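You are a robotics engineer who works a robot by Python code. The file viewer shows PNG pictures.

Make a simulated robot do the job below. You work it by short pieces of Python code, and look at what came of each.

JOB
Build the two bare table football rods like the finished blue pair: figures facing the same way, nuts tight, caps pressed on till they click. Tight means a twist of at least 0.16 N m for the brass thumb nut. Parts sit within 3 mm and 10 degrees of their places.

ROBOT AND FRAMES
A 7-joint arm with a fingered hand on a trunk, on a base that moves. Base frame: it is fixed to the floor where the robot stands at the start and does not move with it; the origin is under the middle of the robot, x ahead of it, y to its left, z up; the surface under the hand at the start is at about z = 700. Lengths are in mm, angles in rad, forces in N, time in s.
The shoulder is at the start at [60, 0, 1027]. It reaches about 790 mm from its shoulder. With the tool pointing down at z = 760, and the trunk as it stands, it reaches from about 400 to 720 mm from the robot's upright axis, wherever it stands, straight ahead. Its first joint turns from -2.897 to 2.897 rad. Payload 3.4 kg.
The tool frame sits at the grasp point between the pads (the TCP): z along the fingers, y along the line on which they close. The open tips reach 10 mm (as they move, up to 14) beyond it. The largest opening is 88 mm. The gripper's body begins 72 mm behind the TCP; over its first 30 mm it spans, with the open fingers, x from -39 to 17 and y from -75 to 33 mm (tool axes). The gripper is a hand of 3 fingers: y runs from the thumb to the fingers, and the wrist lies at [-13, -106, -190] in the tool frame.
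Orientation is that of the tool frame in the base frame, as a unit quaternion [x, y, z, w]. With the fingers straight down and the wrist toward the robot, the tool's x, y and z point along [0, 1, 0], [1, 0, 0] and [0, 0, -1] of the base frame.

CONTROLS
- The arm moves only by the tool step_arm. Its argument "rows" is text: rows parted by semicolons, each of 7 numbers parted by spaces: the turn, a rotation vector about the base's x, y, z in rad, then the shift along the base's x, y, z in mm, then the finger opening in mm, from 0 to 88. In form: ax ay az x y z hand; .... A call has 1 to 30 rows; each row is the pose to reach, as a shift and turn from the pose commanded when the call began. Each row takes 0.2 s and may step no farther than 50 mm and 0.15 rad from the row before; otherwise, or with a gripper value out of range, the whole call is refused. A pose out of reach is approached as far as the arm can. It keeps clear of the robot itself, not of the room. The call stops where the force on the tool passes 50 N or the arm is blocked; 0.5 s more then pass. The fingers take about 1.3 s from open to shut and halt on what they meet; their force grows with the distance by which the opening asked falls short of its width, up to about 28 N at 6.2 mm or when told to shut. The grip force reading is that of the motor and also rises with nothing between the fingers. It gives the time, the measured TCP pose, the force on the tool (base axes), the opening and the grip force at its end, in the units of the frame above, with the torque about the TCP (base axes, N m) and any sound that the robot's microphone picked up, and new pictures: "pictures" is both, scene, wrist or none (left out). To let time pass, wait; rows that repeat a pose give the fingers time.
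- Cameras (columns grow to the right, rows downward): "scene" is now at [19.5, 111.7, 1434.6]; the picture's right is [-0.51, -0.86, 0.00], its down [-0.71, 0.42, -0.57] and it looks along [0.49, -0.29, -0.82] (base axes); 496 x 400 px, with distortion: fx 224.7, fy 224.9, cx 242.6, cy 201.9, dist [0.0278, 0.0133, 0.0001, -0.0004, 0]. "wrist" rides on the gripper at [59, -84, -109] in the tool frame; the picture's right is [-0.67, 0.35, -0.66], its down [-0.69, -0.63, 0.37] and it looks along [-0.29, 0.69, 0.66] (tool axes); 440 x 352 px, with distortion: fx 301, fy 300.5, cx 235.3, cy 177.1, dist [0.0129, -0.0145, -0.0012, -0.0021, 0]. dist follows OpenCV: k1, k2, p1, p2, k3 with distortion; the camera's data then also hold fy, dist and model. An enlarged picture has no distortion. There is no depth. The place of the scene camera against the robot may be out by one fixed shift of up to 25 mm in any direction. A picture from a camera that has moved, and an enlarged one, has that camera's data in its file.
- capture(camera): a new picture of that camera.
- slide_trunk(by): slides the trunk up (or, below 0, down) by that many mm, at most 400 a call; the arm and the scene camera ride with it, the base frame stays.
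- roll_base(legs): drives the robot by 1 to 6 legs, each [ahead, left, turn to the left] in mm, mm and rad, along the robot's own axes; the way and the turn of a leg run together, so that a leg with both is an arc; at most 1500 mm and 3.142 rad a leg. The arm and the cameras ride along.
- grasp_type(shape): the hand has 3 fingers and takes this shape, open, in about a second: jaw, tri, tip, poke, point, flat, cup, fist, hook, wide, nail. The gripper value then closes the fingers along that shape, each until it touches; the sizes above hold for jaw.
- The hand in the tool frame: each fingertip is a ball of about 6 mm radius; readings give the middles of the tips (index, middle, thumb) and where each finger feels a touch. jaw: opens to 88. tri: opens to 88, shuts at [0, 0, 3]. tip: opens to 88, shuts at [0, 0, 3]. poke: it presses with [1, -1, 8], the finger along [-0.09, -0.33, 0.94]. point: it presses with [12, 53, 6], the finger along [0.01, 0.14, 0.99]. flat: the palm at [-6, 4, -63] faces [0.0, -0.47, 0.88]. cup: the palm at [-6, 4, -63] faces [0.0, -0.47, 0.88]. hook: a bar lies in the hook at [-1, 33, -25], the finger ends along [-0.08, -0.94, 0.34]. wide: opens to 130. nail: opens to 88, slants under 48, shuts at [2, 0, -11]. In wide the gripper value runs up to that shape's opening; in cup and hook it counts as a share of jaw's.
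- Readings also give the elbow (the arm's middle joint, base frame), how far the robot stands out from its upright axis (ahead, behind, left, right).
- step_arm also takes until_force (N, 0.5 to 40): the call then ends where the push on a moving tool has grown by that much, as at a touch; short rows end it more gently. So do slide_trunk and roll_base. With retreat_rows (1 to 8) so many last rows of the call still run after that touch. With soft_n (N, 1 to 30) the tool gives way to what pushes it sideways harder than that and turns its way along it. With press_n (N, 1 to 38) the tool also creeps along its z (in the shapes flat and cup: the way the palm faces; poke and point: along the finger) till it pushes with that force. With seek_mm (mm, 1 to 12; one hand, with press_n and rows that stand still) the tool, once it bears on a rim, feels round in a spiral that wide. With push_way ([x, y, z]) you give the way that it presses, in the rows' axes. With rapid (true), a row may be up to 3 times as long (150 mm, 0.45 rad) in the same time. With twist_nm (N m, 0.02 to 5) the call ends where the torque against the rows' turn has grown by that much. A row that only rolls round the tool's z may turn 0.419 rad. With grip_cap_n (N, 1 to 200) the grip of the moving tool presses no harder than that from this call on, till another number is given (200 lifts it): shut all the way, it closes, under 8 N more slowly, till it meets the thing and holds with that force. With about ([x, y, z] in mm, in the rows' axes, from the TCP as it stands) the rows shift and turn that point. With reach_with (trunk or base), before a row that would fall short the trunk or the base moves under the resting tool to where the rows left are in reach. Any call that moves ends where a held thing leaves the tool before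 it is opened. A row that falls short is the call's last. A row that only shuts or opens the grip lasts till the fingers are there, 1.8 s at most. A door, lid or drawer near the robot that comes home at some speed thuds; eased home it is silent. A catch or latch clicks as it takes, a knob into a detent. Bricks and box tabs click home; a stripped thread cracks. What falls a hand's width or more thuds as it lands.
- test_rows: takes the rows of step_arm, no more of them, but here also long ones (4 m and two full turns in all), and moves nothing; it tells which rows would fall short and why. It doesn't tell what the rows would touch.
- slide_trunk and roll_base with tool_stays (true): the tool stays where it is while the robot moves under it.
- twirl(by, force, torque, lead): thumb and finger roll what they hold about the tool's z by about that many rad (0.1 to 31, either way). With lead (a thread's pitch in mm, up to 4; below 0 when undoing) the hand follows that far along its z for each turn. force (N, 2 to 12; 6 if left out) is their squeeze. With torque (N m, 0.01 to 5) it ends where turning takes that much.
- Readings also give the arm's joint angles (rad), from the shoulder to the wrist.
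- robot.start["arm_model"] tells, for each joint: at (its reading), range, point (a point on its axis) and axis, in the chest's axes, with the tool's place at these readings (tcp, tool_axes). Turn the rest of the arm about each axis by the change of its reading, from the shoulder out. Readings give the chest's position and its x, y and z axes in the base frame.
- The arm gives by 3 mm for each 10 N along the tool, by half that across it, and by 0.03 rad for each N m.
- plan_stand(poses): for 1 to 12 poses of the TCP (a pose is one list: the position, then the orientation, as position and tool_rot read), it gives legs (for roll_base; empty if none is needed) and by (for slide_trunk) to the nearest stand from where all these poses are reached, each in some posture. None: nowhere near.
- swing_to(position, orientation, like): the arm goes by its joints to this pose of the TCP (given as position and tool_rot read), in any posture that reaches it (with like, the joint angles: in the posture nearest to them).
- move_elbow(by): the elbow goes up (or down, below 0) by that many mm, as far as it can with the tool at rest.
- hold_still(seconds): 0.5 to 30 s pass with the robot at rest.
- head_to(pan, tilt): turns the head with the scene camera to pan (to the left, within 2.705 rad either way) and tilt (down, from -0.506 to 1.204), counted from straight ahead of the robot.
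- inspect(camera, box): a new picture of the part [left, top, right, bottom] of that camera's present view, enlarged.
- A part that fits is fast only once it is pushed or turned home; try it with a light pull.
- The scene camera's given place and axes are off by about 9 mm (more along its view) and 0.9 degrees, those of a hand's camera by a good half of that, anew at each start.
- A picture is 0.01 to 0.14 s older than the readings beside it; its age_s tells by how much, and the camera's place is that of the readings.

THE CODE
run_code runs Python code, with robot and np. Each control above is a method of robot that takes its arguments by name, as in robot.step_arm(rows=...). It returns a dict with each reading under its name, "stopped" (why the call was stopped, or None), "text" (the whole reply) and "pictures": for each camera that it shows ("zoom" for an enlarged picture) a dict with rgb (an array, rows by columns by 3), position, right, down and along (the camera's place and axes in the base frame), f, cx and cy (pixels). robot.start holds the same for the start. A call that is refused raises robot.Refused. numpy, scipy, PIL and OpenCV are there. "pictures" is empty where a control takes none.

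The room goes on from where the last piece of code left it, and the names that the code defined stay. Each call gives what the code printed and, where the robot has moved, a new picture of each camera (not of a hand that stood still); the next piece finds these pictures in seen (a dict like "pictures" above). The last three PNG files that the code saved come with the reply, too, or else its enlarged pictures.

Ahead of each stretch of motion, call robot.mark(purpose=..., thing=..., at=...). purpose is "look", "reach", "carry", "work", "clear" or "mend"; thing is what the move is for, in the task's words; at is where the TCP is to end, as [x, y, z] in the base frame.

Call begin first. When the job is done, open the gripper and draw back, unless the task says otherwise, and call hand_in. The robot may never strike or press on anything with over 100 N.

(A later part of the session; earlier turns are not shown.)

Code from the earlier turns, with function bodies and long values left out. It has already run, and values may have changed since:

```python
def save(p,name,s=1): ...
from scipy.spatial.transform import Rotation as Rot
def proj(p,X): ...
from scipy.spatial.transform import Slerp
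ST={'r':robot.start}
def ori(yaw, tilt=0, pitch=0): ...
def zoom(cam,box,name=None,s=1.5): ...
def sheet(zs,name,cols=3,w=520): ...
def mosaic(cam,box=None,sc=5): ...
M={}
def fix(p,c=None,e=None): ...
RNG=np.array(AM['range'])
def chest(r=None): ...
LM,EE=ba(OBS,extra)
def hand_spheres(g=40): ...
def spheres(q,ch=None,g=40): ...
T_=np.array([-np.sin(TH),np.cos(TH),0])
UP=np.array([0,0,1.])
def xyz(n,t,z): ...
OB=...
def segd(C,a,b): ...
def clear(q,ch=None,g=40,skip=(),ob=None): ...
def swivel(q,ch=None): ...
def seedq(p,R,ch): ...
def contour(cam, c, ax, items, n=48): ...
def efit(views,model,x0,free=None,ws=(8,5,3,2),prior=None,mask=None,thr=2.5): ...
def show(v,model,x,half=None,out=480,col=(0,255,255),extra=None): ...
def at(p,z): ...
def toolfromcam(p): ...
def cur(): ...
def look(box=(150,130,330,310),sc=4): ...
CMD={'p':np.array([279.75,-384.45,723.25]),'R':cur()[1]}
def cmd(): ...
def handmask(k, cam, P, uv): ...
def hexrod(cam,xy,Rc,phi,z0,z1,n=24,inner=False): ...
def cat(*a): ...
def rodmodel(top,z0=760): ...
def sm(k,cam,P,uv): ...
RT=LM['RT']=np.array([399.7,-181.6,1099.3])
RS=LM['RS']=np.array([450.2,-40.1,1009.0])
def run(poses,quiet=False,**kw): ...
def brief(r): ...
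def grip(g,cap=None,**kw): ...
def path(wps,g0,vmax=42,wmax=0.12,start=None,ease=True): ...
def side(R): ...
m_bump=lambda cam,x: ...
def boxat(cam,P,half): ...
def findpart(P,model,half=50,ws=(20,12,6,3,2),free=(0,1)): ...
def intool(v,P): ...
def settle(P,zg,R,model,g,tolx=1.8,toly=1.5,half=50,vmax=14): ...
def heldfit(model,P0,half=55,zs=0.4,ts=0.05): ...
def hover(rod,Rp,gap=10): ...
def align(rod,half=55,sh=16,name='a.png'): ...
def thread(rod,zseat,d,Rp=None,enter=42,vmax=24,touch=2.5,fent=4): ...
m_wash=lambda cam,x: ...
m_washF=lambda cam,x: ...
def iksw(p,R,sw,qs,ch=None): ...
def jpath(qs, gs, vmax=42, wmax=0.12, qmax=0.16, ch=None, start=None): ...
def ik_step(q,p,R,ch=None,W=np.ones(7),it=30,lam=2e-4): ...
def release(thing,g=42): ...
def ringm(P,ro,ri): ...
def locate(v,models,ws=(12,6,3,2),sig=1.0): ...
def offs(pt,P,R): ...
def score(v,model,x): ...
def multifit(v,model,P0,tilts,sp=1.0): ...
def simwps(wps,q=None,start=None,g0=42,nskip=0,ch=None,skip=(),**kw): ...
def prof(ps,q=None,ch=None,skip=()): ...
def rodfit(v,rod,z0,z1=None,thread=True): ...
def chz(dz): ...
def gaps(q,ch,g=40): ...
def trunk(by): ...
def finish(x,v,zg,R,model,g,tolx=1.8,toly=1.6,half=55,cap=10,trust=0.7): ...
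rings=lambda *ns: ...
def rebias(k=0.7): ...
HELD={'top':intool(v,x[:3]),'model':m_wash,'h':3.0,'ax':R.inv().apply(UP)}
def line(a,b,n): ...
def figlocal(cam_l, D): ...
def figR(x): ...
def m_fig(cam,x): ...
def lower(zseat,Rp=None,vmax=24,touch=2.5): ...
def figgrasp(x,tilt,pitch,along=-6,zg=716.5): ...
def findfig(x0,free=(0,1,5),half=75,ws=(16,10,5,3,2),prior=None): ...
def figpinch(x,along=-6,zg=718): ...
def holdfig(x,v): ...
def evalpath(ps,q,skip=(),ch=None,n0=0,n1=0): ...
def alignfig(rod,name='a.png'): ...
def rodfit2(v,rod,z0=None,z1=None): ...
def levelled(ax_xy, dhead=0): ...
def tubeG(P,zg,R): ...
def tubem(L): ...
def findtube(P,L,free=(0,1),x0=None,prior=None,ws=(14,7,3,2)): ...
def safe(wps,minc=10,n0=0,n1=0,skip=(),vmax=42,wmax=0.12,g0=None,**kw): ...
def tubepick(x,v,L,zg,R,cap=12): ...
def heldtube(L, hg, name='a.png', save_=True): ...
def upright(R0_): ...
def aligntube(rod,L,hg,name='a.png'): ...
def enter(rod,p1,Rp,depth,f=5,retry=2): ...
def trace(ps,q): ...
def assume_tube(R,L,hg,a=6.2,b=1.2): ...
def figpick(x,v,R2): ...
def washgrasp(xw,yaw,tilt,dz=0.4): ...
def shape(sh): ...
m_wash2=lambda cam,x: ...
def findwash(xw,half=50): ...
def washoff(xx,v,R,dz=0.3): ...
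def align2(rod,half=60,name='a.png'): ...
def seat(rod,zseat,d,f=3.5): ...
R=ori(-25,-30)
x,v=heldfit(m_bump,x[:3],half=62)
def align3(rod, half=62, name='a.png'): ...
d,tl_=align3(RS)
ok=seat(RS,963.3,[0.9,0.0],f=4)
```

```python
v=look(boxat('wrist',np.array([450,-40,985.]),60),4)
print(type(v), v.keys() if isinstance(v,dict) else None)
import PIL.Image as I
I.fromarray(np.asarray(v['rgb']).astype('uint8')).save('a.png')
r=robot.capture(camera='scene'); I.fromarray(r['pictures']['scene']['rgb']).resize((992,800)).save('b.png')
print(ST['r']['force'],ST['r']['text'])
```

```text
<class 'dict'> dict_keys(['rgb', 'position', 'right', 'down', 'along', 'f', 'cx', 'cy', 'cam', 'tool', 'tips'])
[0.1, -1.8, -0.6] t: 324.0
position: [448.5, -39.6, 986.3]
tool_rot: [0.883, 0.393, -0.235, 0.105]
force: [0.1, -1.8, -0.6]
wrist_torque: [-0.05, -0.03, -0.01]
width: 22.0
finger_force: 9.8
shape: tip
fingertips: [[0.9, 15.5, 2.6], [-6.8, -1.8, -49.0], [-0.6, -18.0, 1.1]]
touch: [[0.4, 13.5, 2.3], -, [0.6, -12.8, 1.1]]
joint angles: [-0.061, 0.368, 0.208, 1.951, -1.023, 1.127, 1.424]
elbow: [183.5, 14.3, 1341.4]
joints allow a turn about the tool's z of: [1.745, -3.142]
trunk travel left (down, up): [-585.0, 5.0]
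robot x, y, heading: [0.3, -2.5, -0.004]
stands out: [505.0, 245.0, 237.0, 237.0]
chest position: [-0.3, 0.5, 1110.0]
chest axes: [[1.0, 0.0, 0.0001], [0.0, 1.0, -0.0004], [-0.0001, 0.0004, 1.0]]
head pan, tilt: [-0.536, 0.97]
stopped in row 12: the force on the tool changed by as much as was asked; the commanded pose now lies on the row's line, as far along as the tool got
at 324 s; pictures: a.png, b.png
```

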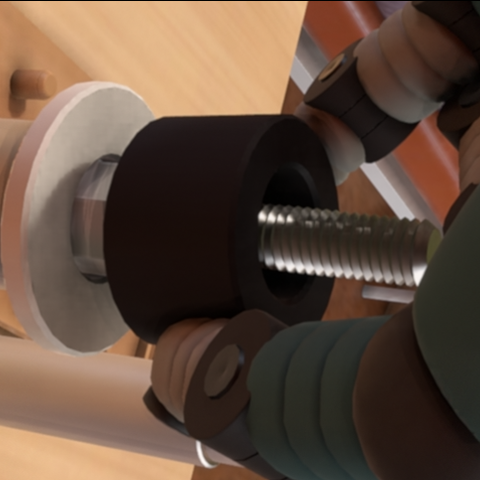

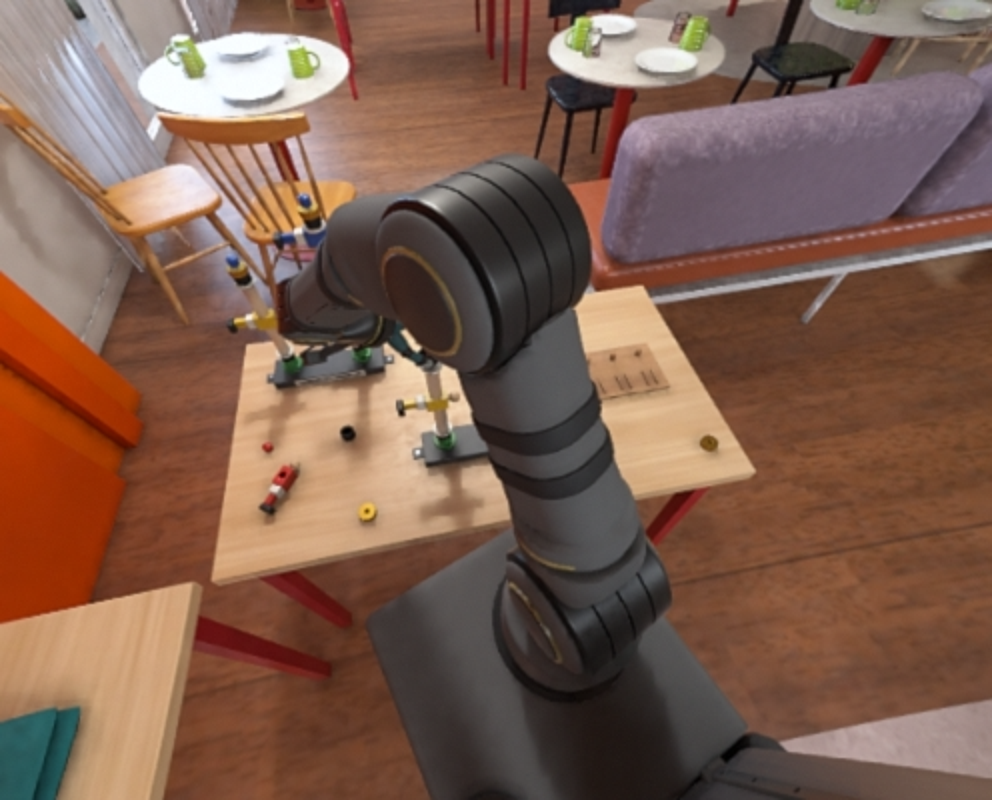

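```python
p,Rc=cmd();off=HELD['h']-Rc.apply(HELD['top'])[2];print(off)
robot.mark(purpose='carry',thing='rubber bumper onto the short rod',at=[448.0,-42.0,float(963.3+off)])
p=p+[0.2,-1.3,0]
ps=[(p+[0,0,-0.5],Rc,0)]+[(at(p,963.3+off+k),Rc,0) for k in (8.5,6,3.5,1.5,-0.5,-2.5,-4)]
r=run(ps,until_force=4);print('bottom',cur()[0][2]-off)
```

```text
12.20706808249814
t 325.9 pos [447.8, -43.2, 980.6] F [0.4, 0.2, 1.3] T [-0.04, 0.03, -0.03] w 22.0 ff 10.4 stop stopped in row 7: the force on the tool changed by as much as was asked; the commanded pose now lies on the row's line, as far along as the tool got
    ['touch: [[1.0, 13.5, 2.0], [-9.2, 0.4, -25.9], [2.2, -12.4, 0.5]]']
    err [0.4 0.1 0. ] [-0.   0.   0.1] q [-0.061, 0.382, 0.202, 1.953, -1.031, 1.117, 1.433] tips [1.1, 15.8, 2.8] [-0.6, -18.0, 1.1]
bottom 968.6171470564275
at 326 s; pictures: scene, wrist
```

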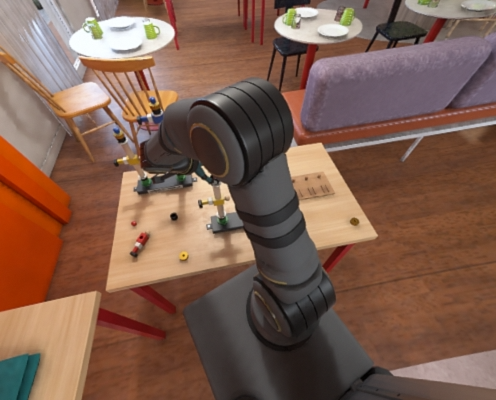

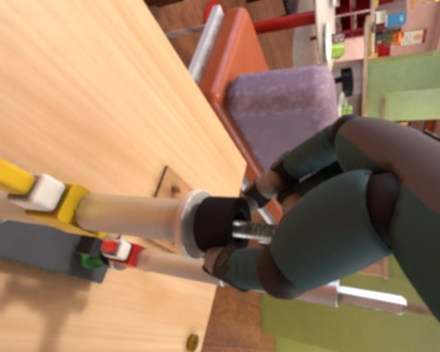

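```python
V={}
for k,P,h in [('n1',LM['n1'],14),('cap1',LM['cap1'],12),('n2',LM['n2'],14),('mS',[795,156,1000],16),('mT',[745,15,1090],16),('A',LM['A'],14)]:
    V[k]=mosaic('scene',boxat('scene',np.array(P,float),41),6)
ims=[show(V[k],np.array([P],float),None,half=h*6,out=520) for k,P,h in [('n1',LM['n1'],14),('cap1',LM['cap1'],12),('n2',LM['n2'],14),('mS',[795,156,1000],18),('mT',[745,15,1090],18),('A',LM['A'],14)]]
sheet(ims,'a.png')
for k in M: print(k,M[k]['cam'],np.round(M[k]['position']),np.asarray(M[k]['rgb']).shape)
```

```text
s1 scene [  19.  111. 1435.] (1350, 1380, 3)
w1 wrist [ 374.  137. 1294.] (1408, 1760, 3)
w2 wrist [ 236. -154. 1293.] (1408, 1760, 3)
s2 scene [  18.  111. 1434.] (1275, 1600, 3)
w0 wrist [ 438.  253. 1054.] (352, 440, 3)
w0z wrist [ 438.  253. 1054.] (351, 440, 3)
w3 wrist [ 171. -362.  911.] (1408, 1760, 3)
s3 scene [  19.  110. 1519.] (1110, 1620, 3)
w4 wrist [ 213. -338.  843.] (720, 720, 3)
w5 wrist [ 315. -185. 1254.] (1408, 1760, 3)
s5 scene [  19.  111. 1519.] (870, 780, 3)
at 326 s; pictures: a.png
```

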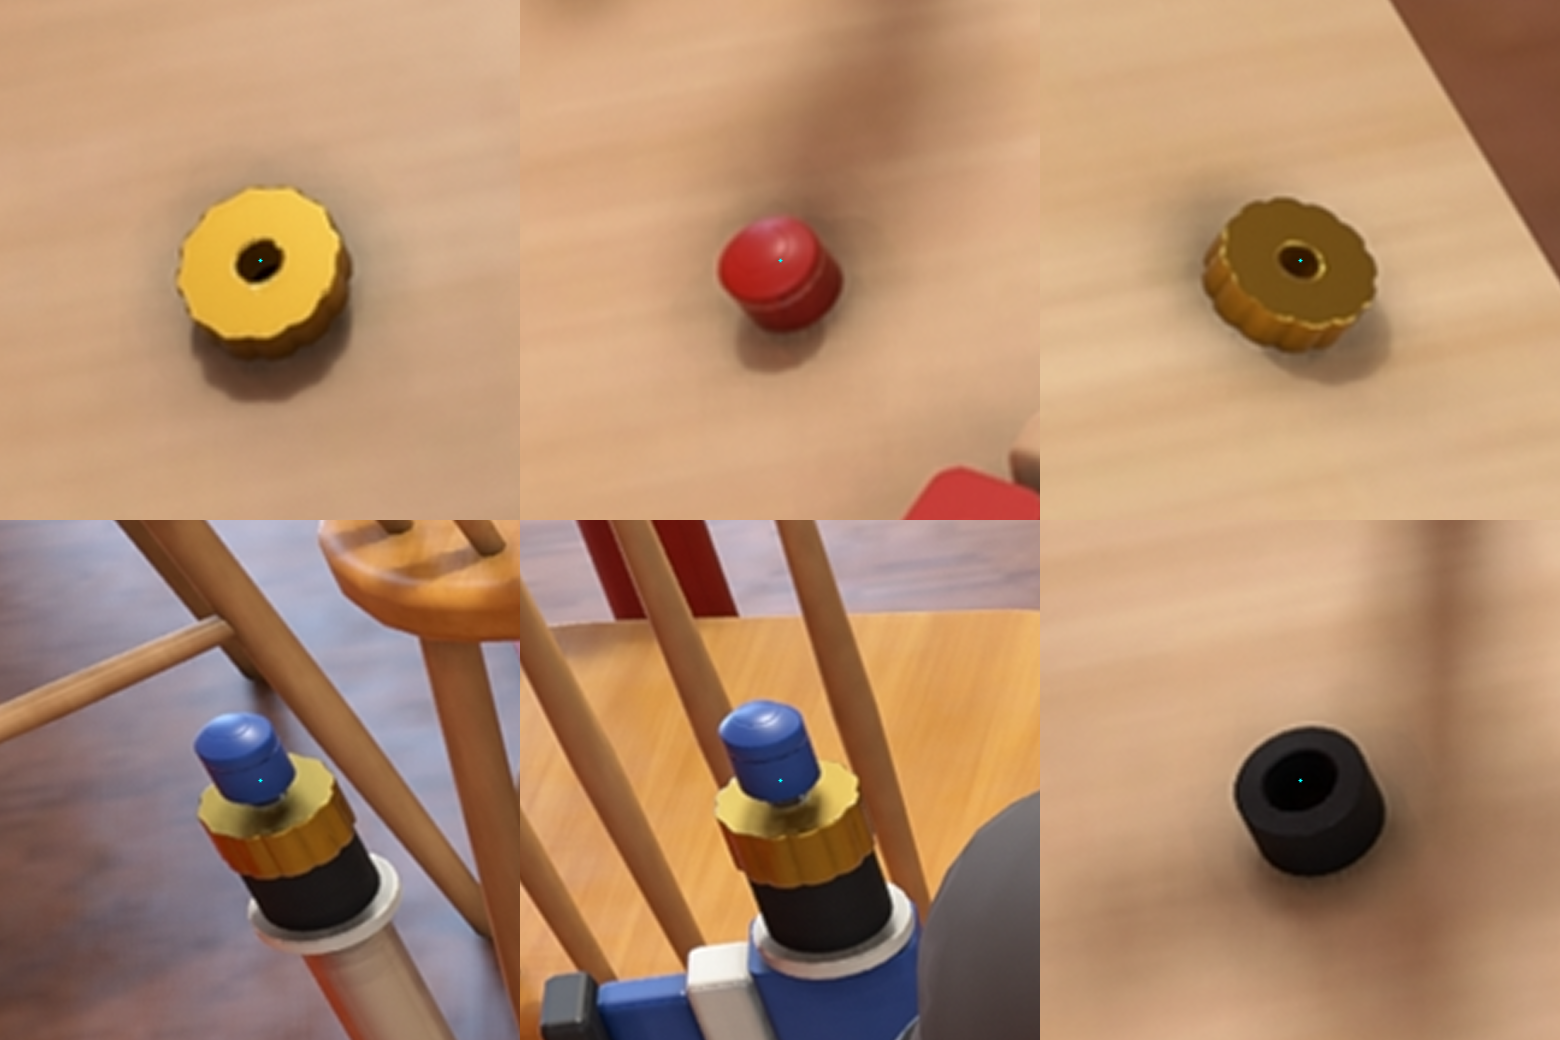

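```python
mn=lambda cam,x:contour(cam,np.array([x[0],x[1],700.3+x[3]]),UP,[('c',x[2],0,'all'),('c',x[4],0,'all'),('c',x[2],-x[3],'front')])
ims=[]
for k in ('n1','n2'):
    x,e=efit([V[k]],mn,[*LM[k][:2],16,12,4.2],ws=(8,4,2));print(k,x.round(1),e);ims.append(show(V[k],mn,x))
mc=lambda cam,x:contour(cam,np.array([x[0],x[1],700.3]),UP,[('c',x[2],0,'front'),('c',x[2],x[3],'back'),('s',x[2],2,x[3]-2)])
x,e=efit([V['cap1']],mc,[*LM['cap1'][:2],9,14],ws=(8,4,2));print(x.round(1),e);ims.append(show(V['cap1'],mc,x))
sheet(ims,'a.png')
q0=np.array(ST['r']['joint angles'])
for nm,P in (('n1',at(LM['n1'],709)),('RS',at(RS,1015)),('RSlow',at(RS,988)),('RT',at(RT,1105)),('RTlow',at(RT,1078)),('cap1',at(LM['cap1'],711)),('n2',at(LM['n2'],709)),('cap2',at(LM['cap2'],711))):
    for yaw in (-90,-60,-30,0,30,60):
        R=ori(yaw);q,e=seedq(P,R.as_matrix(),chest());mm=np.minimum(q-RNG[:,0],RNG[:,1]-q)
        print(nm,yaw,'e%.1f'%e,np.round(q,2).tolist(),'m %.2f j%d'%(mm.min(),mm.argmin()+1),clear(q,None,44,skip=('RS','RT'))[:2])
print(RNG)
```

```text
n1 [409.1 147.3  15.7   0.5   4.4] (0.22, 120, 125)
n2 [ 185.6 -492.2   15.5   12.     3.8] (0.23, 120, 125)
[635.7 266.3   8.8  12.3] (0.1, 64, 68)
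n1 -90 e0.0 [-0.65, 1.22, 0.0, 1.49, 2.51, -0.96, -0.41] m 0.35 j5 (92.2, 'stand')
n1 -60 e0.0 [-0.69, 1.13, -0.0, 1.75, -1.1, 0.73, 2.75] m 0.25 j7 (90.1, 'stand')
n1 -30 e0.0 [-0.66, 1.07, -0.0, 1.97, -1.84, 0.61, 2.99] m 0.02 j7 (93.1, 'stand')
n1 0 e238.8 [-0.53, 0.82, -0.01, 2.26, 2.86, 0.65, -3.0] m 0.00 j5 (154.6, 'fig2')
n1 30 e0.0 [-0.23, 1.05, 0.06, 2.11, -0.18, -0.65, -0.1] m 0.45 j4 (91.6, 'fig2')
n1 60 e5.8 [-0.16, 1.07, -0.0, 1.99, 2.16, 0.6, -3.0] m 0.00 j7 (50.6, 'fig2')
RS -90 e0.0 [-0.18, 0.29, -0.01, 1.88, -0.69, 1.2, 2.07] m 0.69 j4 (34.4, 'washS')
RS -60 e0.0 [-0.14, 0.11, -0.0, 2.12, -0.84, 0.84, 1.74] m 0.45 j4 (34.4, 'washS')
RS -30 e0.0 [-0.01, -0.02, 0.0, 2.27, -0.79, 0.44, 1.18] m 0.30 j4 (34.4, 'washS')
RS 0 e0.0 [0.18, -0.04, -0.0, 2.28, 0.41, 0.28, -0.54] m 0.29 j4 (34.4, 'washS')
RS 30 e0.0 [0.33, 0.08, 0.0, 2.15, 0.86, 0.64, -1.49] m 0.42 j4 (34.4, 'washS')
RS 60 e0.0 [0.38, 0.26, 0.01, 1.92, 0.77, 1.02, -1.86] m 0.65 j4 (34.4, 'washS')
RSlow -90 e0.0 [-0.18, 0.34, -0.01, 1.9, -0.71, 1.14, 2.13] m 0.66 j4 (13.2, 'washS')
RSlow -60 e0.0 [-0.14, 0.17, -0.0, 2.14, -0.9, 0.79, 1.83] m 0.42 j4 (13.2, 'washS')
RSlow -30 e0.0 [-0.01, 0.04, -0.0, 2.3, -0.96, 0.38, 1.36] m 0.27 j4 (13.2, 'washS')
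RSlow 0 e0.0 [0.19, 0.03, 0.01, 2.31, 0.6, 0.2, -0.74] m 0.26 j4 (13.2, 'washS')
RSlow 30 e0.0 [0.33, 0.14, 0.0, 2.17, 0.96, 0.59, -1.61] m 0.39 j4 (13.2, 'washS')
RSlow 60 e0.0 [0.38, 0.31, 0.01, 1.94, 0.81, 0.96, -1.93] m 0.62 j4 (13.2, 'washS')
RT -90 e0.0 [0.23, -0.01, -0.0, 1.93, -0.7, 1.15, 1.62] m 0.63 j4 (76.4, 'tubeT')
RT -60 e0.0 [0.34, -0.17, 0.0, 2.1, -0.59, 0.78, 1.05] m 0.46 j4 (76.4, 'tubeT')
RT -30 e0.0 [0.52, -0.22, -0.0, 2.15, 0.0, 0.57, -0.0] m 0.41 j4 (76.4, 'tubeT')
RT 0 e0.0 [0.69, -0.13, -0.0, 2.06, 0.58, 0.77, -1.03] m 0.51 j4 (76.4, 'tubeT')
RT 30 e0.0 [0.77, 0.06, 0.0, 1.86, 0.69, 1.13, -1.57] m 0.71 j4 (76.4, 'tubeT')
RT 60 e0.0 [0.76, 0.27, 0.0, 1.6, 0.63, 1.47, -1.93] m 0.54 j6 (76.4, 'tubeT')
RTlow -90 e0.0 [0.22, 0.02, -0.0, 1.99, -0.72, 1.09, 1.68] m 0.58 j4 (51.2, 'tubeT')
RTlow -60 e0.0 [0.34, -0.14, 0.0, 2.16, -0.65, 0.71, 1.13] m 0.40 j4 (51.2, 'tubeT')
RTlow -30 e0.0 [0.52, -0.19, -0.0, 2.21, 0.0, 0.47, -0.0] m 0.35 j4 (51.2, 'tubeT')
RTlow 0 e0.0 [0.69, -0.09, -0.0, 2.12, 0.64, 0.7, -1.1] m 0.45 j4 (51.2, 'tubeT')
RTlow 30 e0.0 [0.77, 0.09, 0.0, 1.91, 0.72, 1.06, -1.63] m 0.65 j4 (51.2, 'tubeT')
RTlow 60 e0.0 [0.76, 0.29, 0.0, 1.66, 0.64, 1.4, -1.98] m 0.60 j6 (51.2, 'tubeT')
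cap1 -90 e806.3 [-0.73, 0.62, -0.01, 1.83, 2.86, 0.36, -3.0] m 0.00 j5 (277.7, 'washS')
cap1 -60 e635.0 [-0.69, 0.71, -0.01, 1.75, 2.86, 0.29, -3.0] m 0.00 j5 (263.4, 'fig2')
cap1 -30 e436.9 [-0.62, 0.87, -0.02, 1.58, 2.86, 0.18, -3.0] m 0.00 j5 (224.9, 'fig2')
cap1 0 e0.0 [-0.5, 1.68, -0.01, 0.5, -0.66, 0.47, 1.02] m 0.38 j2 (126.8, 'mS')
cap1 30 e0.0 [-0.37, 1.64, 0.05, 0.57, 0.18, 0.3, -0.33] m 0.42 j2 (111.5, 'fig2')
cap1 60 e16.9 [-0.31, 1.8, -0.01, 0.25, 0.69, 0.68, -1.19] m 0.22 j4 (78.8, 'fig2')
n2 -90 e0.0 [1.29, 1.19, 0.0, 1.56, -2.52, 0.3, 2.77] m 0.24 j7 (195.8, 'fig1')
n2 -60 e0.0 [1.42, 1.21, -0.0, 1.52, 2.29, 0.3, -2.62] m 0.39 j7 (219.1, 'fig1')
n2 -30 e0.0 [1.51, 1.3, -0.0, 1.29, -1.83, -0.55, 0.99] m 0.76 j2 (270.4, 'fig1')
n2 0 e0.0 [1.54, 1.5, 0.01, 0.86, 0.82, 0.95, -2.09] m 0.56 j2 (274.6, 'tubeT')
n2 30 e17.4 [1.5, 1.79, -0.0, 0.27, 0.58, 1.4, -2.21] m 0.24 j4 (253.3, 'tubeT')
n2 60 e47.4 [1.43, 1.77, -0.0, 0.26, 0.4, 1.56, -2.55] m 0.22 j4 (237.8, 'tubeT')
cap2 -90 e0.0 [0.62, 1.12, -0.0, 1.76, -1.83, 0.53, 2.71] m 0.29 j7 (-4.2, 'tubeT')
cap2 -60 e151.0 [0.75, 0.98, -0.01, 1.97, 2.86, 0.47, -3.0] m 0.00 j5 (10.6, 'tubeT')
cap2 -30 e0.0 [0.91, 1.1, -0.0, 1.83, 2.59, 0.46, -2.96] m 0.05 j7 (36.3, 'fig1')
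cap2 0 e0.0 [1.02, 1.16, 0.0, 1.65, 1.64, 0.54, -2.57] m 0.43 j7 (60.0, 'stand')
cap2 30 e0.0 [1.04, 1.27, -0.0, 1.36, -2.14, -0.8, 0.75] m 0.72 j5 (44.9, 'stand')
cap2 60 e0.0 [1.0, 1.43, 0.0, 0.99, 0.63, 1.14, -2.44] m 0.56 j7 (35.3, 'stand')
[[-2.9  2.9]
 [-1.5  2.1]
 [-2.6  2.6]
 [ 0.   2.6]
 [-2.9  2.9]
 [-2.   2. ]
 [-3.   3. ]]
at 326 s; pictures: a.png
```

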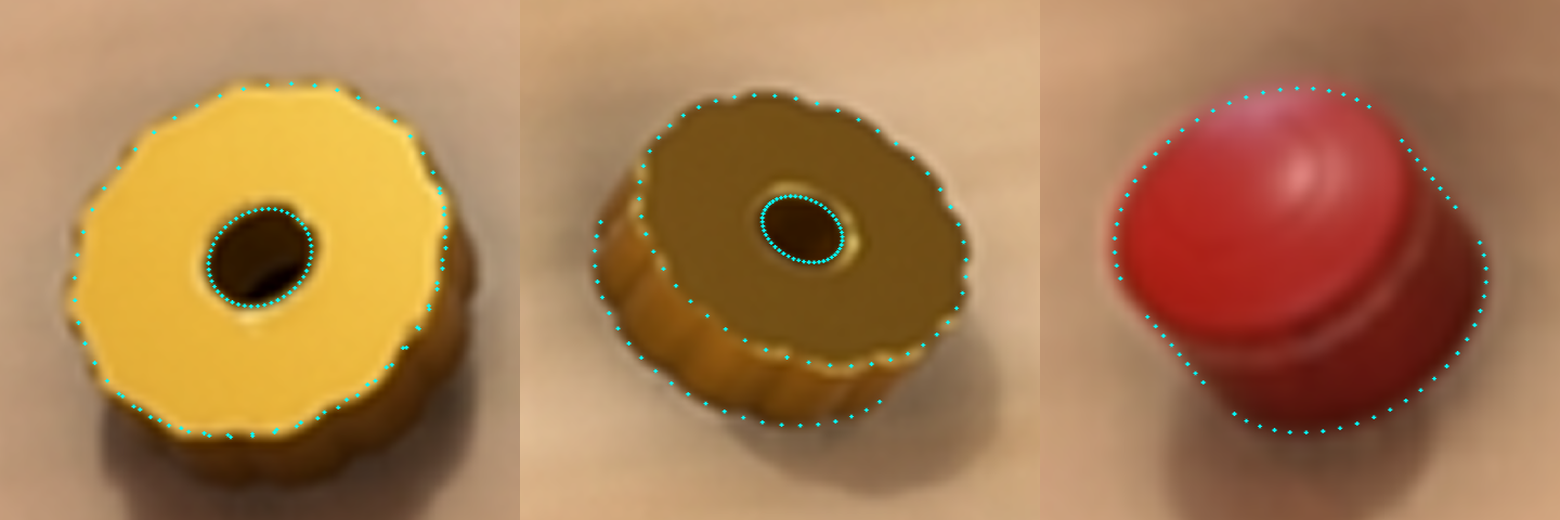

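```python
m_nut=lambda cam,x:contour(cam,x[:3],[x[3],x[4],1],[('c',15.6,0,'all'),('c',4.2,0,'all'),('c',15.8,-12,'front'),('s',15.9,-10,-2)])
x,e=efit([V['n1']],m_nut,[*LM['n1'],0,0],free=[0,1],ws=(6,3,2));print(x,e);LM['n1']=at(x,712.3)
OB['bumpS']=(at(RS,965),at(RS,975),15)
SC=np.array(robot.capture(camera='scene')['pictures']['scene']['position'])
def vis(q,P,g=32):
    C,Rr=spheres(q,None,g);n=len(hand_spheres()[0]);d=segd(C,SC,np.array(P)+ (SC-P)/np.linalg.norm(SC-P)*25)-Rr;return round(float(d.min())),int(d.argmin())
p0,Rc=cmd();q0=np.array(ST['r']['joint angles'])
out=-side(Rc)*0+Rc.apply([0.35,0,-1]);print(out)
for y1 in (-75,-60,-45,-20,0,15,30,45):
    R1=ori(y1);P1=at(LM['n1'],711)
    w=[(p0+out*32,Rc,46),(np.array([455,75,1000.]),Slerp([0,1],Rot.concatenate([Rc,R1]))(0.35),46),(at(P1,860)+[10,-5,0],R1,46),(at(P1,760),R1,46),(P1,R1,46)]
    ps=path(w,46);q1,c,mm,me,dq=evalpath(ps,q0,n0=3)
    print('pick',y1,len(ps),c,'m %.2f e %.1f dq %.2f sw %.0f'%(mm,me,dq,swivel(q1)),q1.round(2).tolist())
    if me>2 or mm<0.1: continue
    for y2 in (-60,-30,0,30,45,60):
        R2=ori(y2);P2=at(RS,1038)
        w=[(at(P1,760),R1,0),(np.array([425,120,950.]),Slerp([0,1],Rot.concatenate([R1,R2]))(0.4),0),(P2+[0,55,12],Slerp([0,1],Rot.concatenate([R1,R2]))(0.85),0),(P2,R2,0)]
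        ps=path(w,32,start=(P1,R1));ps=[(a,b,32) for a,b,c_ in ps];q2,c,mm,me,dq=evalpath(ps,q1,n1=3)
        print('    place',y2,len(ps),c,'m %.2f e %.1f dq %.2f sw %.0f'%(mm,me,dq,swivel(q2)),q2.round(2).tolist(),'vis',vis(q2,at(RS,1015)))
```

```text
[403.3 146.7 712.5   0.    0. ] (0.25, 135, 138)
[0.5 0.6 0.7]
pick -75 15 54.4 m 0.20 e 0.0 dq 0.19 sw -10 [-0.54, 1.18, 0.16, 1.63, -1.01, 0.93, 2.8]
    place -60 14 37.5 m 0.21 e 0.0 dq 0.14 sw -0 [-0.02, 0.06, 0.12, 2.08, -0.8, 0.9, 1.67] vis (-10, 8)
    place -30 14 40.7 m 0.21 e 0.0 dq 0.25 sw 0 [0.02, -0.07, 0.02, 2.23, -0.68, 0.5, 1.06] vis (-2, 48)
    place 0 16 43.1 m 0.21 e 0.0 dq 0.44 sw -2 [-0.22, -0.09, -0.39, 2.25, 0.22, 0.35, -0.36] vis (1, 48)
    place 30 20 38.6 m 0.21 e 0.0 dq 0.50 sw 1 [-0.25, 0.04, -0.59, 2.12, 0.82, 0.71, -1.42] vis (8, 49)
    place 45 22 34.2 m 0.21 e 0.0 dq 0.56 sw 5 [-0.15, 0.14, -0.55, 2.01, 0.87, 0.93, -1.68] vis (12, 6)
    place 60 24 30.9 m 0.21 e 0.0 dq 0.63 sw 6 [-0.04, 0.24, -0.46, 1.89, 0.85, 1.13, -1.88] vis (9, 6)
pick -60 14 61.7 m 0.19 e 0.0 dq 0.21 sw -9 [-0.55, 1.13, 0.15, 1.76, -1.25, 0.83, 2.81]
    place -60 14 37.6 m 0.21 e 0.0 dq 0.14 sw -0 [-0.01, 0.06, 0.13, 2.08, -0.8, 0.9, 1.67] vis (-10, 8)
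    place -30 14 41.1 m 0.21 e 0.0 dq 0.23 sw 0 [0.03, -0.07, 0.03, 2.23, -0.68, 0.5, 1.05] vis (-2, 48)
    place 0 14 48.1 m 0.21 e 0.0 dq 0.50 sw -2 [-0.22, -0.09, -0.39, 2.25, 0.22, 0.35, -0.36] vis (1, 48)
    place 30 18 41.0 m 0.21 e 0.0 dq 0.56 sw 1 [-0.23, 0.04, -0.57, 2.12, 0.82, 0.71, -1.42] vis (8, 49)
    place 45 20 35.7 m 0.21 e 0.0 dq 0.63 sw 4 [-0.12, 0.14, -0.51, 2.01, 0.87, 0.93, -1.68] vis (14, 6)
    place 60 22 31.9 m 0.21 e 0.0 dq 0.76 sw 5 [0.03, 0.23, -0.39, 1.89, 0.83, 1.12, -1.86] vis (13, 6)
pick -45 14 62.3 m 0.14 e 0.0 dq 0.23 sw -8 [-0.55, 1.1, 0.14, 1.87, -1.54, 0.75, 2.86]
    place -60 14 37.7 m 0.16 e 0.0 dq 0.14 sw -1 [0.0, 0.06, 0.14, 2.08, -0.81, 0.9, 1.67] vis (-10, 8)
    place -30 14 41.5 m 0.16 e 0.0 dq 0.22 sw 0 [0.03, -0.07, 0.04, 2.23, -0.68, 0.5, 1.05] vis (-2, 48)
    place 0 14 48.1 m 0.16 e 0.0 dq 0.53 sw -2 [-0.22, -0.09, -0.39, 2.25, 0.22, 0.35, -0.36] vis (1, 48)
    place 30 16 45.1 m 0.16 e 0.0 dq 0.67 sw 1 [-0.21, 0.04, -0.54, 2.12, 0.82, 0.71, -1.42] vis (8, 49)
    place 45 18 37.9 m 0.16 e 0.0 dq 0.74 sw 4 [-0.06, 0.14, -0.45, 2.01, 0.86, 0.92, -1.67] vis (15, 48)
    place 60 20 33.3 m 0.16 e 0.0 dq 1.00 sw 3 [0.16, 0.23, -0.24, 1.89, 0.8, 1.1, -1.84] vis (19, 48)
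pick -20 14 66.0 m 0.07 e 0.0 dq 0.31 sw -12 [-0.4, 1.07, 0.19, 2.03, -2.14, 0.76, 2.93]
pick 0 15 64.1 m 0.20 e 0.0 dq 0.49 sw -19 [-0.16, 1.09, 0.3, 2.11, -2.58, 0.8, 2.8]
    place -60 14 38.6 m 0.21 e 0.0 dq 0.32 sw -1 [0.1, 0.06, 0.25, 2.08, -0.81, 0.91, 1.68] vis (-9, 8)
    place -30 14 42.7 m 0.21 e 0.0 dq 0.34 sw 1 [0.11, -0.07, 0.11, 2.23, -0.67, 0.5, 1.05] vis (-2, 48)
    place 0 14 49.7 m 0.18 e 0.0 dq 0.58 sw -2 [-0.12, -0.09, -0.3, 2.25, 0.24, 0.35, -0.38] vis (1, 48)
    place 30 14 48.7 m 0.17 e 14.1 dq 1.20 sw -0 [0.46, 0.04, 0.14, 2.11, 0.78, 0.69, -1.39] vis (8, 49)
    place 45 14 45.5 m 0.17 e 0.0 dq 0.21 sw 0 [0.32, 0.12, -0.05, 2.01, -2.34, -0.89, 1.51] vis (15, 48)
    place 60 14 43.2 m 0.00 e 0.0 dq 0.57 sw -24 [1.35, 0.44, 1.15, 1.89, -2.86, -0.91, 1.66] vis (19, 48)
pick 15 17 53.2 m 0.01 e 0.0 dq 0.60 sw -27 [0.07, 1.13, 0.4, 2.13, -2.85, 0.76, 2.59]
pick 30 19 45.6 m 0.00 e 4.3 dq 0.75 sw -60 [0.64, 1.43, 0.76, 2.12, -2.86, 0.7, 1.75]
pick 45 21 41.2 m 0.24 e 0.0 dq 0.17 sw 7 [-0.35, 1.05, -0.11, 2.07, -0.61, -0.68, 0.15]
    place -60 20 30.0 m 0.17 e 0.0 dq 0.47 sw 47 [-1.48, 0.76, -1.65, 2.08, 0.34, 0.74, 0.79] vis (9, 48)
    place -30 16 39.6 m 0.17 e 0.0 dq 0.21 sw -2 [-0.38, -0.08, -0.37, 2.23, -0.73, 0.52, 1.1] vis (-2, 48)
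    place 0 14 51.9 m 0.00 e 2.6 dq 0.85 sw 0 [0.19, -0.08, 0.0, 2.25, -2.82, -0.36, 2.69] vis (1, 48)
    place 30 14 47.3 m 0.23 e 0.0 dq 0.46 sw 1 [0.09, 0.04, -0.24, 2.11, -2.34, -0.7, 1.74] vis (8, 49)
    place 45 14 44.2 m 0.25 e 0.0 dq 0.39 sw 2 [0.09, 0.13, -0.29, 2.01, -2.31, -0.91, 1.49] vis (15, 48)
    place 60 14 41.7 m 0.27 e 0.0 dq 0.37 sw 4 [0.1, 0.23, -0.3, 1.89, -2.33, -1.1, 1.29] vis (18, 6)
at 326 s; pictures: none, as the robot has not moved
```

```python
p0,Rc=cmd()
robot.mark(purpose='clear',thing='rubber bumper on the short rod',at=[float(v) for v in p0+out*32])
grip(44,quiet=True)
R1=ori(-60);P1=at(LM['n1'],711)
robot.mark(purpose='reach',thing='brass thumb nut',at=[float(v) for v in P1])
w=[(p0+out*32,Rc,44),(np.array([455,75,1000.]),Slerp([0,1],Rot.concatenate([Rc,R1]))(0.35),44),(at(P1,860)+[10,-5,0],R1,44),(at(P1,745),R1,44)]
r=safe(w,n0=3)
x,v=findpart(LM['n1'],m_nut,55,ws=(14,8,4,2));d=offs(toolfromcam(v)[0],at(x,708),R1)
save(show(v,m_nut,x,out=600,half=200),'a.png')
```

```text
plan: rows 13 clear 63.8 margin 0.23 err 0.0 dq 0.21 sw -9 [-0.53, 1.02, 0.17, 1.84, -1.22, 0.85, 2.77]
t 331.0 pos [402.2, 145.8, 745.2] F [-0.1, 0.7, -0.9] T [0.0, 0.0, 0.0] w 43.5 ff 0.1 stop None
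    err [-0.5 -0.3  0.5] [-0.3 -0.1  0. ] q [-0.531, 1.021, 0.173, 1.833, -1.22, 0.862, 2.768] tips [-0.3, 27.4, 3.3] [-0.2, -28.3, 2.4]
found [404.5 146.4 712.3] shift [ 1.2 -0.3  0. ] (0.47, 122, 138)
part - pinch: across 0.6 along 1.1 height -35.1
at 331 s; pictures: scene, wrist, a.png
```

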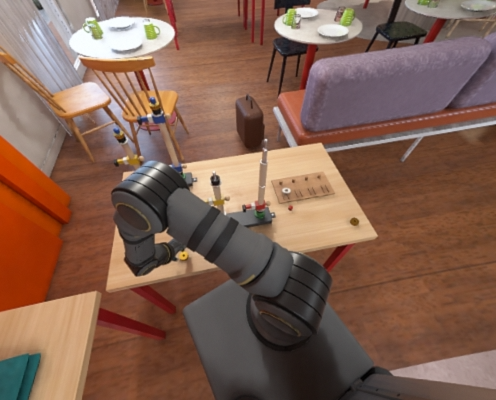

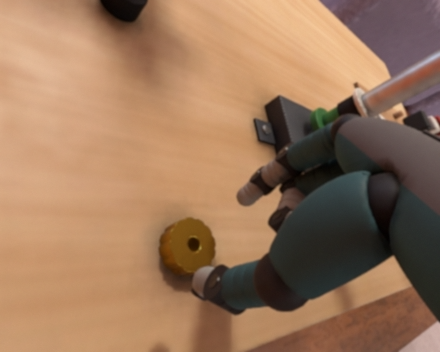

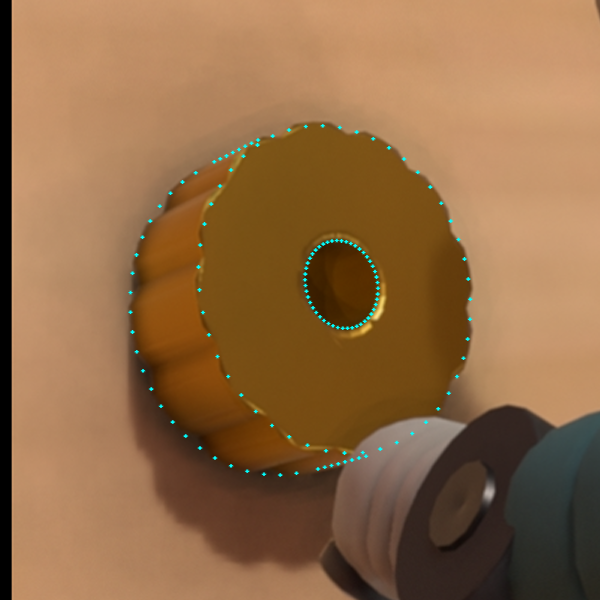

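```python
x,v,ok=finish(x,v,708,R1,m_nut,44,tolx=1.0,toly=1.6,cap=8)
xh,vh=heldfit(m_nut,x[:3])
s=mosaic('scene',boxat('scene',at(RS,985),41),6)
xb,e=efit([s],m_bump,[*at(RS,980.6),0,0],free=[2],ws=(8,4,2));print('bumper top',xb,e)
sheet([show(vh,m_nut,xh,out=600,half=260),show(s,m_bump,xb,out=600,half=130)],'a.png',w=600)
```

```text
part - pinch: across 0.6 along 1.1 height -35.1
t 332.4 pos [404.9, 145.7, 710.1] F [0.7, -0.4, 0.7] T [0.01, 0.01, 0.02] w 43.5 ff 0.1 stop None
    ['touch: [-, -, [3.7, -32.6, 9.5]]']
    err [0.8 0.2 0.2] [-0.4 -0.1  0. ] q [-0.555, 1.145, 0.143, 1.742, -1.246, 0.833, 2.803] tips [-0.3, 27.4, 3.3] [-0.2, -28.3, 2.4]
found [405.  145.7 712.3] shift [ 0.5 -0.7  0. ] (0.57, 110, 138)
part - pinch: across -1.3 along 0.7 height -0.1
t 332.7 pos [404.7, 145.7, 710.1] F [-0.3, -1.2, 0.8] T [-0.02, 0.02, -0.02] w 43.5 ff 0.1 stop None
    ['touch: [-, -, [3.2, -31.8, 10.0]]']
    err [1.2 1.3 0.3] [-0.3 -0.1  0.1] q [-0.555, 1.145, 0.143, 1.744, -1.246, 0.833, 2.805] tips [-0.3, 27.4, 3.3] [-0.5, -28.0, 1.8]
t 333.8 pos [403.4, 146.6, 710.2] F [0.7, 0.8, 1.4] T [0.04, 0.02, -0.03] w 28.0 ff 8.1 stop None
    ['mean force: [0.09, 0.37, 1.54]', 'touch: [[1.3, 17.2, 6.6], -, [2.0, -22.2, 6.6]]']
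    err [0.  0.5 0. ] [-0.3 -0.1  0.1] q [-0.555, 1.141, 0.141, 1.749, -1.25, 0.829, 2.806] tips [-0.4, 20.1, 4.2] [0.0, -23.4, 2.9]
held [403.8 145.5 712.3] tilt [0.4 0.4] (0.4, 103, 144) tool [-0.  -1.  -2.3]
bumper top [450.2 -40.1 981.7   0.    0. ] (0.25, 129, 137)
at 334 s; pictures: scene, wrist, a.png
```

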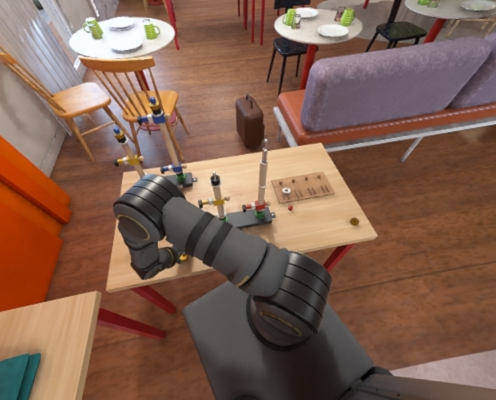

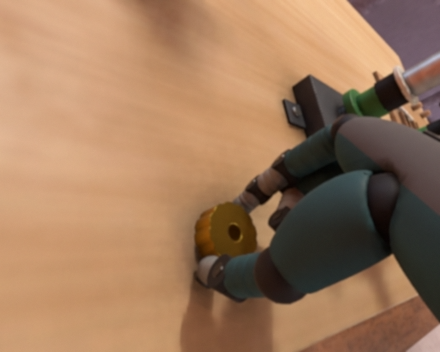

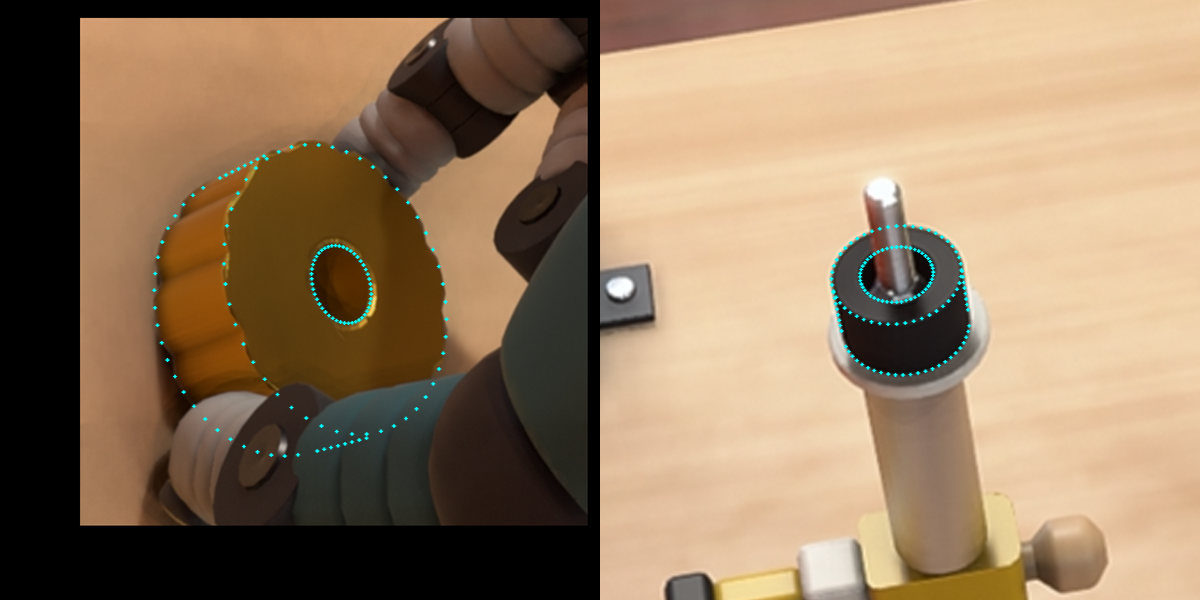

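```python
HELD.clear();HELD.update(top=np.array([0,-1.2,-2.3]),ax=cur()[1].inv().apply(UP),h=12.0,model=m_nut)
R2=ori(-30);P1=cmd()[0];P2=hover(RS,R2,19);print(P2)
robot.mark(purpose='carry',thing='brass thumb nut onto the short rod',at=[float(v) for v in hover(RS,R2,-2)])
sl=Slerp([0,1],Rot.concatenate([R1,R2]))
w=[(at(P1,750),R1,0),(np.array([422,110,950.]),sl(0.45),0),(P2+[-3,50,14],sl(0.9),0),(P2,R2,0)]
r=safe(w,n0=2,n1=3,g0=32)
v=look(boxat('wrist',at(RS,1008),100),4);s=mosaic('scene',boxat('scene',at(RS,1015),41),6)
pw,Rw=toolfromcam(v);P0=pw+Rw.apply(HELD['top'])
x,e=efit([v],m_nut,[*P0,0,0],ws=(8,4,2),mask=handmask,prior=lambda x:np.r_[(x[2]-P0[2])/0.15,x[3:]/0.1]);print('nut',x[:3],np.degrees(x[3:]),e,'tool',intool(v,x[:3]))
sheet([show(v,m_nut,x,out=780,half=400,extra=np.array([RS])),show(s,m_nut,x,out=780,half=200,extra=np.array([RS]))],'a.png',w=780)
```

```text
[ 451.2  -40.7 1037.7]
plan: rows 14 clear 41.6 margin 0.20 err 0.0 dq 0.24 sw 0 [0.01, -0.07, 0.01, 2.24, -0.69, 0.5, 1.06]
t 337.1 pos [450.4, -39.2, 1038.2] F [-1.4, -0.7, -1.8] T [-0.01, 0.01, 0.01] w 27.5 ff 8.2 stop None
    ['touch: [[0.3, 15.3, 3.3], -, [0.0, -16.8, 2.2]]']
    err [-0.7  2.   0.8] [ 0.  -0.1  0. ] q [-0.002, -0.072, 0.007, 2.234, -0.686, 0.503, 1.063] tips [0.6, 19.2, 3.1] [0.1, -20.9, 2.0]
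nut [ 450.6  -37.9 1041.1] [ 1.2 -1.3] (0.3, 93, 144) tool [ 0.1 -0.3 -2.4]
at 337 s; pictures: scene, wrist, a.png
```

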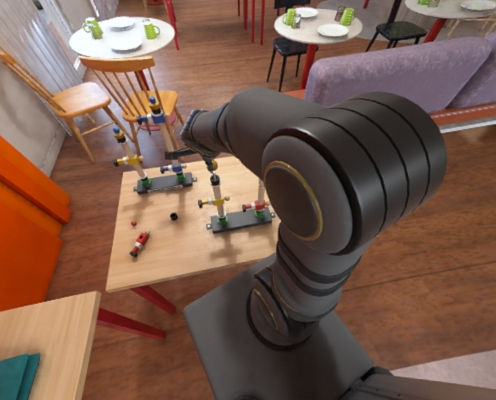

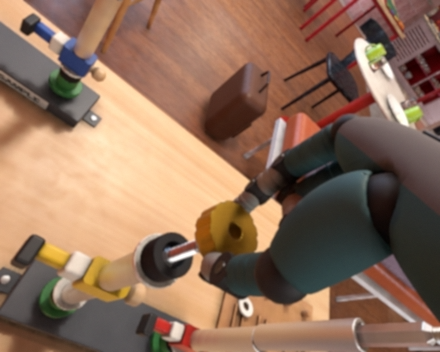

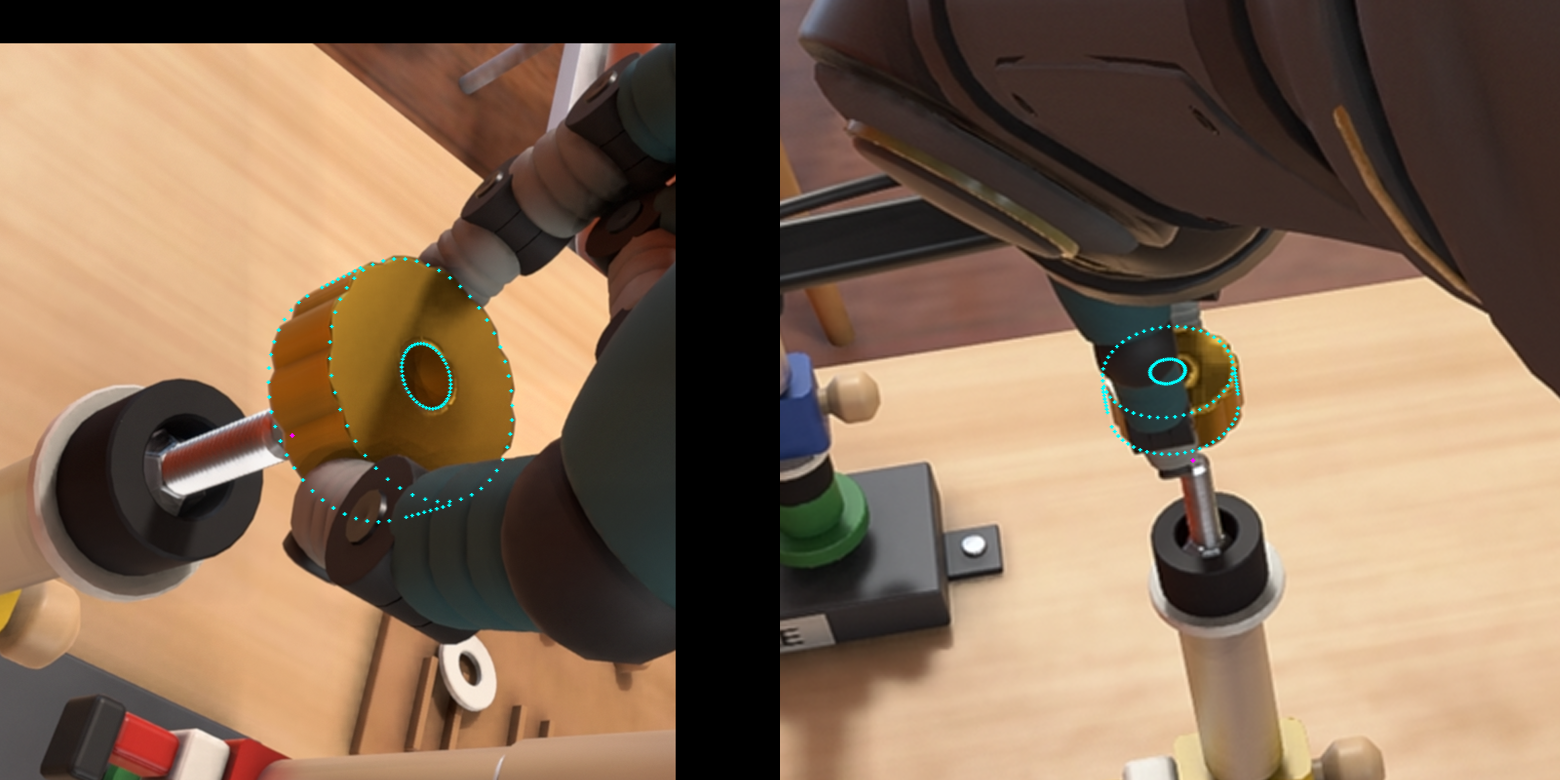

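```python
def lat(v,P):
    d=(np.array(P)-fix(v)['position'])[:2];d/=np.linalg.norm(d);return np.array([-d[1],d[0]])
def thr_lat(v,rod,z0=-26,z1=-6,mask=None):
    l=lat(v,rod);mod=lambda cam,k:contour(cam,at(rod[:2]+k[0]*l,rod[2]),UP,[('s',k[1],z0,z1,14)])
    k,e=efit([v],mod,[0.,3.9],ws=(8,4,2),mask=mask,prior=lambda k:np.array([(k[1]-3.9)*5]));return k,l,mod,e
def nut_offset(v,s,rod,x,model=None,smask=None,name='a.png'):
    model=model or m_nut
    kw,lw,mw,ew=thr_lat(v,rod,-26,-8,handmask);ks,ls,ms,es=thr_lat(s,rod,-20,-4)
    dw=(x[:2]-rod[:2])@lw-kw[0]
    md=lambda cam,k:model(cam,np.r_[x[:2]+k[0]*ls,x[2]+k[1],x[3:]])
    k,e=efit([s],md,[0.,0.],ws=(6,3,2),mask=smask,prior=lambda k:np.array([k[1]]))
    ds=(x[:2]-rod[:2])@ls+k[0]-ks[0]
    print('wrist: rod',kw,ew,'part-rod %.2f'%dw,lw,' scene: rod',ks,es,'part',k,e,'part-rod %.2f'%ds,ls)
    d=np.linalg.solve(np.array([lw,ls]),[dw,ds]);p,Rc=cur();da=p+Rc.apply(HELD['top'])-rod
    print('two views',d,'arm',da,'wrist+known rod',x[:2]-rod[:2],'tracking',p-CMD['p'])
    sheet([show(v,model,x,out=780,half=330,extra=mw(fix(v),kw)[0]),show(s,md,k,out=780,half=130,extra=ms(fix(s),ks)[0])],name,w=780)
    return d,dw,lw,ds,ls
HELD['top']=np.array([0.1,-0.6,-2.4])
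cs=np.atleast_2d(proj(fix(s),x[:3]))[0]
res=nut_offset(v,s,RS,x,smask=lambda k,cam,P,uv:(uv[:,0]>cs[0]+14))
```

```text
wrist: rod [0.9 4.1] (0.19, 29, 31) part-rod 0.33 [0.9 0.4]  scene: rod [0.1 3.9] (0.16, 28, 31) part [-1.1  0.1] (0.38, 39, 139) part-rod 1.04 [0.3 0.9]
two views [-0.2  1.1] arm [-0.1  1.8 31.9] wrist+known rod [0.4 2.2] tracking [-0.7  2.   0.8]
at 337 s; pictures: a.png
```

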